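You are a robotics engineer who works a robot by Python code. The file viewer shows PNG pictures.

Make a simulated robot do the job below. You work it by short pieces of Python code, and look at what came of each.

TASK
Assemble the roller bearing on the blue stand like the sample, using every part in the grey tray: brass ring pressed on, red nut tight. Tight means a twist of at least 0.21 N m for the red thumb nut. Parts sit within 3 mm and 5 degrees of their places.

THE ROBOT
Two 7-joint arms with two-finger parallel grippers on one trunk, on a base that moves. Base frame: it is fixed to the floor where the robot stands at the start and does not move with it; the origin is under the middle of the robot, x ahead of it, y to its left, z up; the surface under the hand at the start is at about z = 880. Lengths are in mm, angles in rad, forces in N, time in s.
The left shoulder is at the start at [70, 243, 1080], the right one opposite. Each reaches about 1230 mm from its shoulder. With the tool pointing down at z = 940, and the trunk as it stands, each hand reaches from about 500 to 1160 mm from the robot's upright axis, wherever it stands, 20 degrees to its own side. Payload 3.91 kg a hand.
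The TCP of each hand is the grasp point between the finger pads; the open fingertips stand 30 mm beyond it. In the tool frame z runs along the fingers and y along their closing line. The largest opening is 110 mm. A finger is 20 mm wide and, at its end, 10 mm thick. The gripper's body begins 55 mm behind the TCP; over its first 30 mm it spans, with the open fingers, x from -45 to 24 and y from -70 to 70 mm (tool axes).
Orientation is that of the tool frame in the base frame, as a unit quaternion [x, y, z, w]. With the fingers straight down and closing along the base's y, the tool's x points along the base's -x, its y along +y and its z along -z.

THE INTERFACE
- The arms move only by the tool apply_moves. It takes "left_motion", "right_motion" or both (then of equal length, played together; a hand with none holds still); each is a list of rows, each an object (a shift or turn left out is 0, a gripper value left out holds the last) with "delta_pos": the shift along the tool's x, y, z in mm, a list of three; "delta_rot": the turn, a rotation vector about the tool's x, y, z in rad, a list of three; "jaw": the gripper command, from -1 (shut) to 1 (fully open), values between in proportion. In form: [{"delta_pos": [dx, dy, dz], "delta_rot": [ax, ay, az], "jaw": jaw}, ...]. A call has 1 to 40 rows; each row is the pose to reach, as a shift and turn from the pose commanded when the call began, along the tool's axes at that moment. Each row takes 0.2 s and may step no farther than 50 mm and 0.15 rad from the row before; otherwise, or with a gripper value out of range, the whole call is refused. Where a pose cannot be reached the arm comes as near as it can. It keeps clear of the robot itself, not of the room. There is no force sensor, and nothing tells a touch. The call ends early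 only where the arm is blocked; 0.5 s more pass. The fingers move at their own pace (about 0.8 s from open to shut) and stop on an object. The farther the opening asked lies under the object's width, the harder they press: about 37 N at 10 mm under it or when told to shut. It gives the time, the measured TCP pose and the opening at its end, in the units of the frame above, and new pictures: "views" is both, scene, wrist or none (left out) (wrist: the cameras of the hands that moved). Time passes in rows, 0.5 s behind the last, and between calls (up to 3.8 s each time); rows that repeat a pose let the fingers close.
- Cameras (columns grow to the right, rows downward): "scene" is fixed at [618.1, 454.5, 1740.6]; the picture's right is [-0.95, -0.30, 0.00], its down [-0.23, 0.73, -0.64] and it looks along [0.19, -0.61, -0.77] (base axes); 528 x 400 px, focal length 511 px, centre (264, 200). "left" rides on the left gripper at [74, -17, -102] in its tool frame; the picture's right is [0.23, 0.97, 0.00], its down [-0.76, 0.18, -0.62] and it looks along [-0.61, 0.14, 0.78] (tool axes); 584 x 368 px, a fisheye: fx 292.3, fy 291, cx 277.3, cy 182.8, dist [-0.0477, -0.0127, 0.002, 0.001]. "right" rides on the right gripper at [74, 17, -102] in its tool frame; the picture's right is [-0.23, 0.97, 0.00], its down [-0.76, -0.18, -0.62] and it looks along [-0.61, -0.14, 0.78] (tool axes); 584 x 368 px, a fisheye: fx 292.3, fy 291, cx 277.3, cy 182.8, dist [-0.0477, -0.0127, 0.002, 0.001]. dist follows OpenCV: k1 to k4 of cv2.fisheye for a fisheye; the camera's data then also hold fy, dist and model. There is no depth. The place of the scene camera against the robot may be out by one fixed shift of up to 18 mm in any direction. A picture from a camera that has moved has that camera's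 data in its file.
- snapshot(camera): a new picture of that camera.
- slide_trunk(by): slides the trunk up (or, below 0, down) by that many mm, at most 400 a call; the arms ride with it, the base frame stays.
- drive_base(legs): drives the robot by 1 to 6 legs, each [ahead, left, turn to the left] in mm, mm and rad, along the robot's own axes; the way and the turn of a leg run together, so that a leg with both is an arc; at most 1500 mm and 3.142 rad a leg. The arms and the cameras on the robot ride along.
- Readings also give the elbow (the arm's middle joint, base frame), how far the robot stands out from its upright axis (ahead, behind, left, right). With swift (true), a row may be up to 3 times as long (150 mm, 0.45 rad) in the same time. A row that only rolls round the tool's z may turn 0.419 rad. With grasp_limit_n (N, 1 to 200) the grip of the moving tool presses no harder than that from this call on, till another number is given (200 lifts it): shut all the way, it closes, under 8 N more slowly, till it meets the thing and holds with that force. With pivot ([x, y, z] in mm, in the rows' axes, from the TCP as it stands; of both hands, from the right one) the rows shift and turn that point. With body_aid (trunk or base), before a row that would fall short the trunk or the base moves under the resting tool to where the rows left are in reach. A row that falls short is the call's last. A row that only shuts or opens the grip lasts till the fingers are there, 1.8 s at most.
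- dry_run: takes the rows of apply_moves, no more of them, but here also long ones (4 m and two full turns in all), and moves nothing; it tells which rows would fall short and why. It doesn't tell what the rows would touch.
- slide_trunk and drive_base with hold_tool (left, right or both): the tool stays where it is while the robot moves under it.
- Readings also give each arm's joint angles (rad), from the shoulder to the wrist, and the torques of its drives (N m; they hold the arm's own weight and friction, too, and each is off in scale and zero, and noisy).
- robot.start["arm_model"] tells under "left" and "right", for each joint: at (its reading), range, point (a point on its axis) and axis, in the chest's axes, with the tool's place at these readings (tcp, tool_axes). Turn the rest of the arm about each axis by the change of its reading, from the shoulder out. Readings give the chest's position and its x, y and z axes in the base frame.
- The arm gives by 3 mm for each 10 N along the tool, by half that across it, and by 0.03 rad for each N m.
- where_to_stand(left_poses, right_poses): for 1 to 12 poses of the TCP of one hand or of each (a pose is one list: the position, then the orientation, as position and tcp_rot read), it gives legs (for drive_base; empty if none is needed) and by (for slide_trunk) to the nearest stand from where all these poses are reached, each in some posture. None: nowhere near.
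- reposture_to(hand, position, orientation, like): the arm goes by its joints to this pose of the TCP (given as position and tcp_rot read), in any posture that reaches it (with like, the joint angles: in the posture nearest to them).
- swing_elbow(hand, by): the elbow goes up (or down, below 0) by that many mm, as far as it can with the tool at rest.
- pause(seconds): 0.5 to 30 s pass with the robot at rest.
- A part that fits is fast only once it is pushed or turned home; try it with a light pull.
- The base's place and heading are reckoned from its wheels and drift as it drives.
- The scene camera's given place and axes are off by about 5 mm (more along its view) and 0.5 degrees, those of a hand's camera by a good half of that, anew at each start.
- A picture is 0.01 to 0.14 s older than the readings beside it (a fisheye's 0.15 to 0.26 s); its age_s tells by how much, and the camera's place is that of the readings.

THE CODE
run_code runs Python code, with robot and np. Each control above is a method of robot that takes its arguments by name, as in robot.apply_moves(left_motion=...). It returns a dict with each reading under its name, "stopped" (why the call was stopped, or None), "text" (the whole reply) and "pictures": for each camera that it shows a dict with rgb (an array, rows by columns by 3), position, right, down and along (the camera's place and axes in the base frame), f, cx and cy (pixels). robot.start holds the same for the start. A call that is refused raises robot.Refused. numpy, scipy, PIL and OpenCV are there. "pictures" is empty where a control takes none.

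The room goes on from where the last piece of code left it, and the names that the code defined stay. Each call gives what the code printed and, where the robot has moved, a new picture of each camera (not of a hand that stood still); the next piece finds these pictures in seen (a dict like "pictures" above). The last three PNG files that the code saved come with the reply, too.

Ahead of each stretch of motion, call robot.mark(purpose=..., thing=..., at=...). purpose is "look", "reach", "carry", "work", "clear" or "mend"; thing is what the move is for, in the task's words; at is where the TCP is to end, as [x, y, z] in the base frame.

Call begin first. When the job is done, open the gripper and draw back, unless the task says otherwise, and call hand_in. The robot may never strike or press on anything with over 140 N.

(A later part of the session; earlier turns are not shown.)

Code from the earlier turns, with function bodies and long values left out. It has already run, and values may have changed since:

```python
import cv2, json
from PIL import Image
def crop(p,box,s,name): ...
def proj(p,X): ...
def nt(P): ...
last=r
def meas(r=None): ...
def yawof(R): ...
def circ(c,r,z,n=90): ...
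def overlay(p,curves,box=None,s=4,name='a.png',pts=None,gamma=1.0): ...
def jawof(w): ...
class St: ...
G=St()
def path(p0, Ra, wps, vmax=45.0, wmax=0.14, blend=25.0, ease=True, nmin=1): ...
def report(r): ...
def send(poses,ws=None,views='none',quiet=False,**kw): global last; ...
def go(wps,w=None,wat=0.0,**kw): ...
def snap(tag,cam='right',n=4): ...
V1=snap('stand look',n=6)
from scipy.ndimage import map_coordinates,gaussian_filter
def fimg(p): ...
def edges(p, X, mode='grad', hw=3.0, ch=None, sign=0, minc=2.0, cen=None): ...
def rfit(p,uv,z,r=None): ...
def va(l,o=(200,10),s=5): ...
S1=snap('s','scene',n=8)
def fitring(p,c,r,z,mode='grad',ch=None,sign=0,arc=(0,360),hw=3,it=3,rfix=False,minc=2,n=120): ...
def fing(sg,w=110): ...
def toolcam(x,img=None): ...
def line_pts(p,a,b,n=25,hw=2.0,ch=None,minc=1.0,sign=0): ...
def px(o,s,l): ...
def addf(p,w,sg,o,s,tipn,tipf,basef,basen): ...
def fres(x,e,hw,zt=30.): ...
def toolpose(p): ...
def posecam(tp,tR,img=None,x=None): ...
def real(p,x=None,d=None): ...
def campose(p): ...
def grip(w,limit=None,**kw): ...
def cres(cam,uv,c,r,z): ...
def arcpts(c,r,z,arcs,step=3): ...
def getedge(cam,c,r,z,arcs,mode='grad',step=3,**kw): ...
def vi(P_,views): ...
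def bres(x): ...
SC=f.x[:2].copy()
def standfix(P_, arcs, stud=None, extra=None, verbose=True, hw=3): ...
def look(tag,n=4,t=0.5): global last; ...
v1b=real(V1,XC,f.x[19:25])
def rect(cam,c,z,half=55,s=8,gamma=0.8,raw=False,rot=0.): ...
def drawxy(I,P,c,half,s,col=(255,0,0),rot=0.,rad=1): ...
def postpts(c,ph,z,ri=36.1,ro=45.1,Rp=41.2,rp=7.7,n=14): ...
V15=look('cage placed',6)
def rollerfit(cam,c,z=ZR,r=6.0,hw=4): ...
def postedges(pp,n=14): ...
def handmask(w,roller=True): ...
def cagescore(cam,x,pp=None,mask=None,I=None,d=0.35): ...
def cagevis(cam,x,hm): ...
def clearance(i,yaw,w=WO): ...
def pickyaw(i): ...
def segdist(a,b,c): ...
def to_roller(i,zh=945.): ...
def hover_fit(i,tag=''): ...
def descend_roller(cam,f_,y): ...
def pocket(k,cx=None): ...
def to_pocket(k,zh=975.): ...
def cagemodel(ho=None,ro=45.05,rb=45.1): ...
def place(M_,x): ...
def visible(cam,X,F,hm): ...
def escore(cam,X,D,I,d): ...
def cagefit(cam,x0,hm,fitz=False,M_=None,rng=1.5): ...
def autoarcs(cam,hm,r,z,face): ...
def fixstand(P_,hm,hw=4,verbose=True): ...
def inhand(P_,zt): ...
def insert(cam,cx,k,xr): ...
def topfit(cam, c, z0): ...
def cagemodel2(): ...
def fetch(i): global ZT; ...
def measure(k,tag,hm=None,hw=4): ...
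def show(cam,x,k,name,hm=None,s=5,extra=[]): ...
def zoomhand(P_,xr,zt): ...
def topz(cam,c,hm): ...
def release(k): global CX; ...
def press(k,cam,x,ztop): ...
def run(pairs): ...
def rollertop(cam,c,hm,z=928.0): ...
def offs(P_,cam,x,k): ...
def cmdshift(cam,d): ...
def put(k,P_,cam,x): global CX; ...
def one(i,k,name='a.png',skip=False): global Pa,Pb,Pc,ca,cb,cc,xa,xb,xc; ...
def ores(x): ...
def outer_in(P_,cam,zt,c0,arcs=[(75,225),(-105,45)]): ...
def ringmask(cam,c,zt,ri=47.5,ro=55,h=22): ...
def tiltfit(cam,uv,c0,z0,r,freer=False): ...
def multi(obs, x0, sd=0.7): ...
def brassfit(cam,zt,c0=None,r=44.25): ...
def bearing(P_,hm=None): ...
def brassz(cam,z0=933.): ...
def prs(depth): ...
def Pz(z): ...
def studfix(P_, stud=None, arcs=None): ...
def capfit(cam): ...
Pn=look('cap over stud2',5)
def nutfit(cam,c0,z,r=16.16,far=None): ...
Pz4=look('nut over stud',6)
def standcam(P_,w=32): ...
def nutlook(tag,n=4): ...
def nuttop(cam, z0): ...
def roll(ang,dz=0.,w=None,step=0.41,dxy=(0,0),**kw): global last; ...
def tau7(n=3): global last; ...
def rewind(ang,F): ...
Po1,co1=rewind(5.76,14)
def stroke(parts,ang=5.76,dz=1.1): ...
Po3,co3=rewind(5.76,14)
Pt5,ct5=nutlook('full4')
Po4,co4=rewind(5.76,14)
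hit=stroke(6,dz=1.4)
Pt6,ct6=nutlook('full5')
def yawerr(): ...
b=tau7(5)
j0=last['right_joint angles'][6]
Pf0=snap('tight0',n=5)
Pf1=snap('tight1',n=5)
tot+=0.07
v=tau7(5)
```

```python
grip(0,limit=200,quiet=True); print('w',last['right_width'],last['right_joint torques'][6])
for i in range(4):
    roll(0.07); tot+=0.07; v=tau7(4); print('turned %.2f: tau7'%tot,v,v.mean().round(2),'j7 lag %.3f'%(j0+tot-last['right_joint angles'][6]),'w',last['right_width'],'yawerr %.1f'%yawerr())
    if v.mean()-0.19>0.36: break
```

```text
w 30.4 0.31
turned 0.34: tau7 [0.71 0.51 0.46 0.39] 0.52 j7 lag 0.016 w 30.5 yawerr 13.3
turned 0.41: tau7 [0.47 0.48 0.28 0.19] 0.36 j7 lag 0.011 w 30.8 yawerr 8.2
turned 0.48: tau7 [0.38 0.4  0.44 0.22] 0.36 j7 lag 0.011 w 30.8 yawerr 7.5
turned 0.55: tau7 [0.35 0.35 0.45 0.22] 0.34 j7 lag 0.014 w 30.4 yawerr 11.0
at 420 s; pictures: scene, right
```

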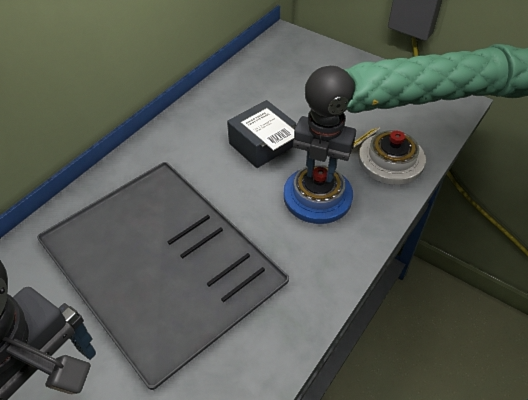

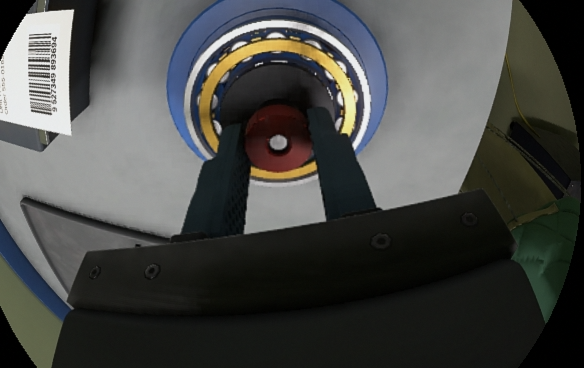

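```python
Pf2=snap('tight2',n=8)
def phase(P_):
    cam=standcam(P_); a0=yawof(cam['tR'])+np.pi; a=a0+np.radians(np.arange(-51.43,51.43,0.5)); I=fimg(cam)[...,0]
    out=[]
    for rr in(46.0,):
        uv=proj(cam,np.c_[SC[0]+rr*np.cos(a),SC[1]+rr*np.sin(a),np.full(len(a),928.3)]); v=map_coordinates(I,uv[:,::-1].T,order=1)
        out.append(np.degrees(np.angle(np.sum((v-v.mean())*np.exp(14j*a)))/14)%25.714)
    return cam,np.round(out,1)
cams={}
for nm,P_ in(('hover',Pz4),('open1',Po1),('open3',Po3),('full4',Pt5),('open4',Po4),('full5',Pt6),('t0',Pf0),('t1',Pf1),('t2',Pf2)):
    if nm.startswith('t'): P_.pop('tp',None); P_.pop('_tp',None)
    cam,ph=phase(P_); cams[nm]=cam; print(nm,'yaw %.2f'%yawof(cam['tR']),'roller phase',ph,'tp',cam['tp'],'nut',nuttop(cam,963) if nm!='hover' else '')
# side of the nut unrolled in room angles
def unroll(cam,a0):
    a=np.radians(np.arange(a0-70,a0+70,0.15)); z=np.arange(964,950,-0.1); A,Z=np.meshgrid(a,z)
    uv=proj(cam,np.c_[SC[0]+16*np.cos(A.ravel()),SC[1]+16*np.sin(A.ravel()),Z.ravel()]).astype(np.float32)
    I=cv2.remap(fimg(cam),uv[:,0].reshape(A.shape),uv[:,1].reshape(A.shape),cv2.INTER_CUBIC)[...,0]
    I=I-gaussian_filter(I,(1,40)); return np.clip(128+I*12,0,255).astype(np.uint8)
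a0=np.degrees(yawof(cams['t1']['tR']))+180
Image.fromarray(np.vstack([unroll(cams[k],a0) for k in('t0','t1','t2')])).save('a.png')
S3=snap('s','scene',n=8)
Image.fromarray(np.hstack([np.array(crop(s_,(275,140,365,230),7,'b.png')) for s_ in(S1,S3)])).save('b.png')
```

```text
hover yaw 0.33 roller phase [23.7] tp [ 726.76 -285.07 1004.1 ] nut 
open1 yaw 0.33 roller phase [23.5] tp [ 726.12 -284.94  984.72] nut 966.9
open3 yaw 0.33 roller phase [23.6] tp [ 726.27 -285.58  982.63] nut 964.4
full4 yaw 0.85 roller phase [23.1] tp [ 726.66 -284.71  980.06] nut 962.6
open4 yaw 0.33 roller phase [23.5] tp [ 726.23 -284.6   981.44] nut 963.0
full5 yaw 0.86 roller phase [23.5] tp [ 727.12 -284.13  980.92] nut 963.2
t0 yaw 2.05 roller phase [23.] tp [ 726.26 -284.11  980.69] nut 962.7
t1 yaw 1.86 roller phase [22.7] tp [ 726.64 -284.5   980.94] nut 963.3
t2 yaw 1.51 roller phase [22.8] tp [ 726.68 -284.91  980.05] nut 963.0
at 420 s; pictures: a.png, b.png
```

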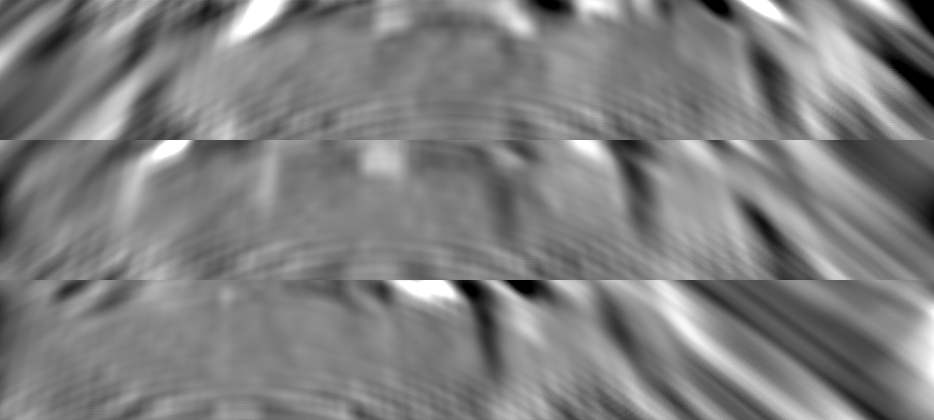

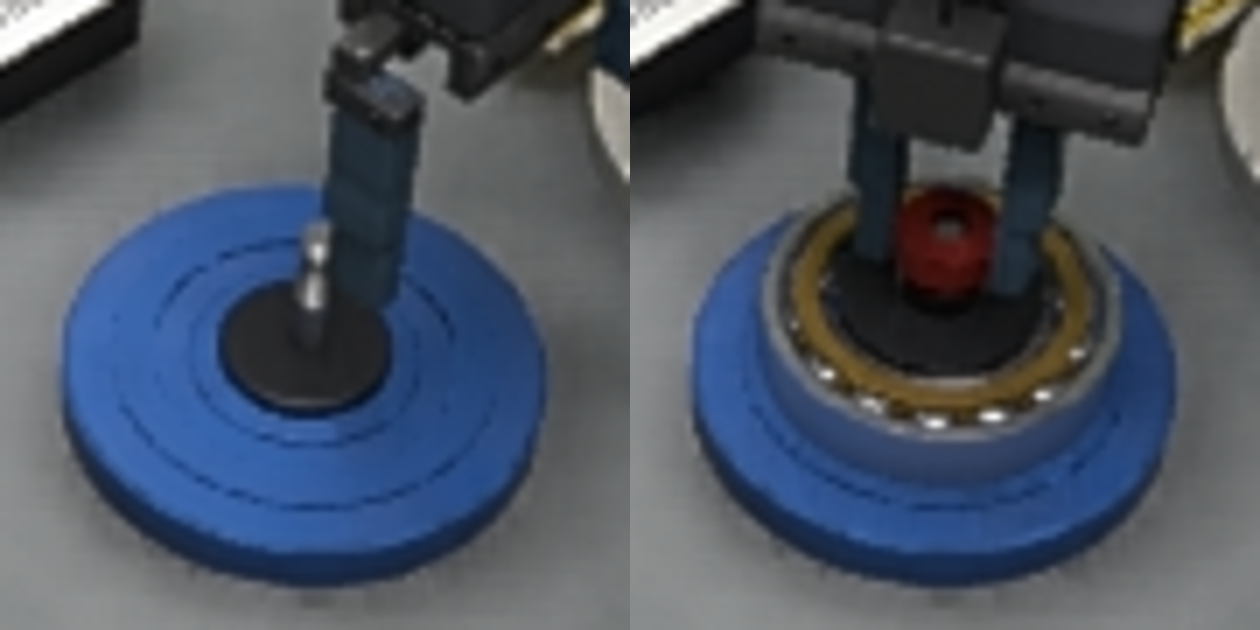

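```python
robot.mark(purpose='clear',thing='red nut',at=[*map(float,SC),1090.])
grip(60,quiet=True)
p=G.p.copy(); Rk=G.R
go([(np.array([p[0],p[1],1090.]),Rk)],w=110,quiet=True)
Pe_=look('final',8); report(last); ce=standcam(Pe_); print(ce['tp'])
S4=snap('s','scene',n=8)
crop(S4,(270,110,440,235),7,'a.png')
c=proj(ce,[*SC,930])[0]
overlay(ce,[circ(SC,54.2,928.6),circ(SC,44.25,932),circ(SC,31.8,934.6),circ(SC,16,963,30)],(c[0]-90,max(c[1]-80,0),c[0]+90,c[1]+80),6,'b.png',gamma=0.8)
# the sample's heights from several earlier views, for comparison
obs=[]
for P_,hm in((V1,None),(Pn,None),(V15,None)):
    cam=real(P_) if P_ is V1 else standfix(P_,dict(c3=[(80,220)]),hw=4,verbose=False)
    if P_ is V1: cam=v1b
    obs.append(cam)
SS=np.array([591.5,-440.5])
Image.fromarray(np.hstack([rect(c_,SS,932,half=62,s=3) for c_ in obs])).save('c.png')
```

```text
t 422.2 stopped None pos [ 724.8 -284.8 1088. ] err [-2.45  0.   -2.  ] yaw 1.504 rot err mrad [-2.8  0.1  1.1] w 110.1
   q [1.943, 1.215, -1.585, 2.091, -1.295, 1.792, 2.232] tau [32.22, -15.19, 12.31, -4.92, 0.19, 0.06, 0.15] chest z 1081.1
[ 723.77 -288.89 1087.21]
at 422 s; pictures: scene, right, a.png, b.png, c.png
```

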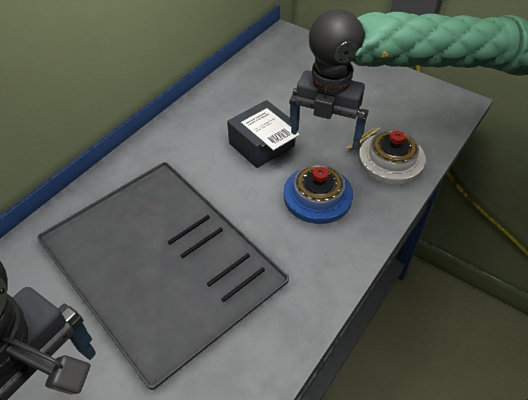

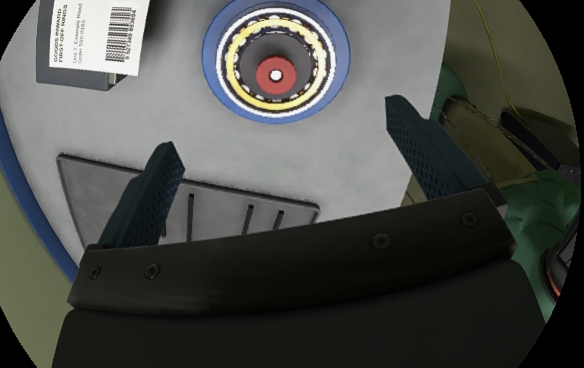

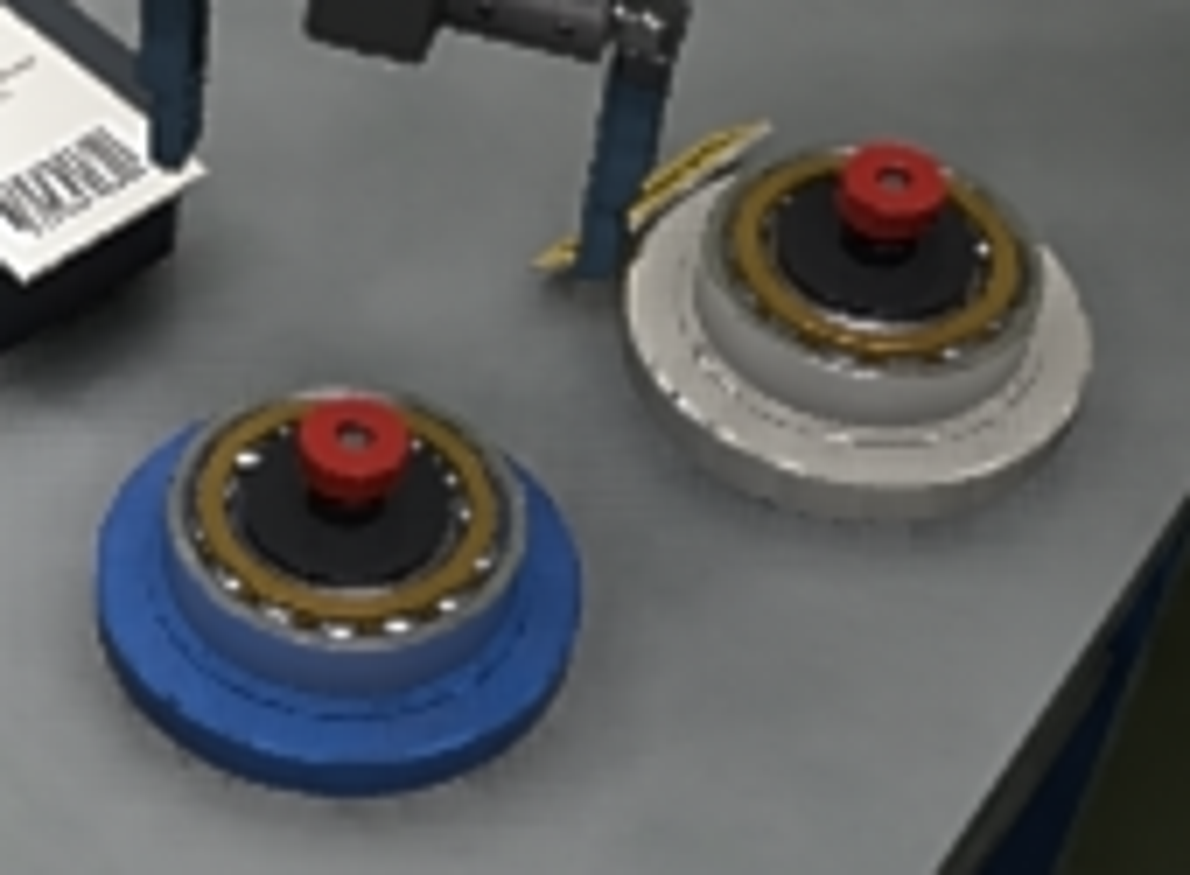

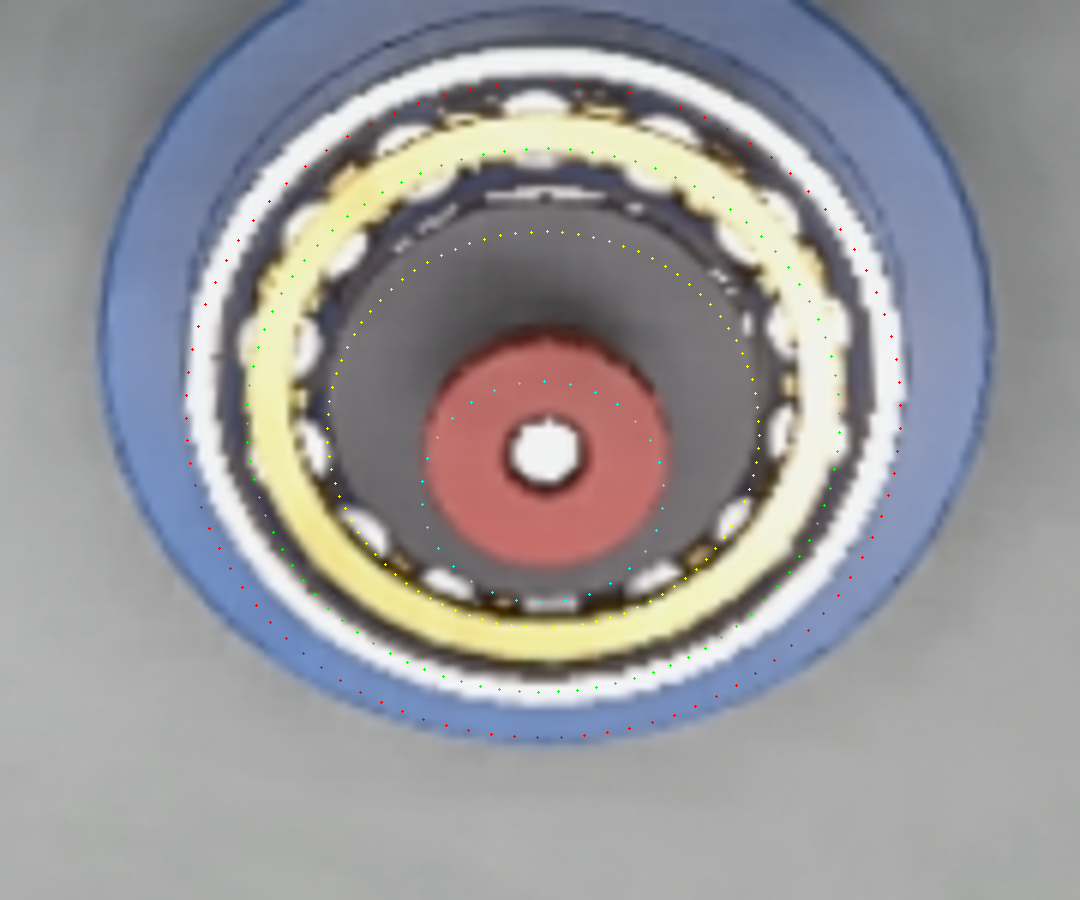

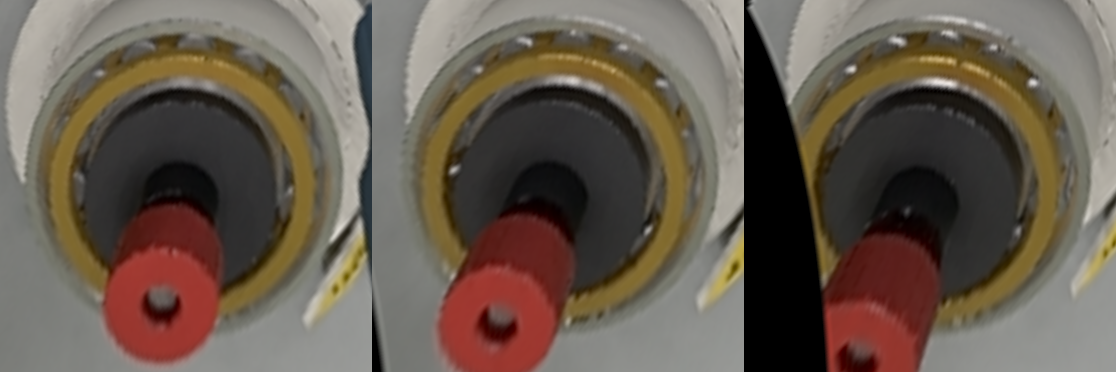

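Request:
hand_in()

```text
Handed in.
```

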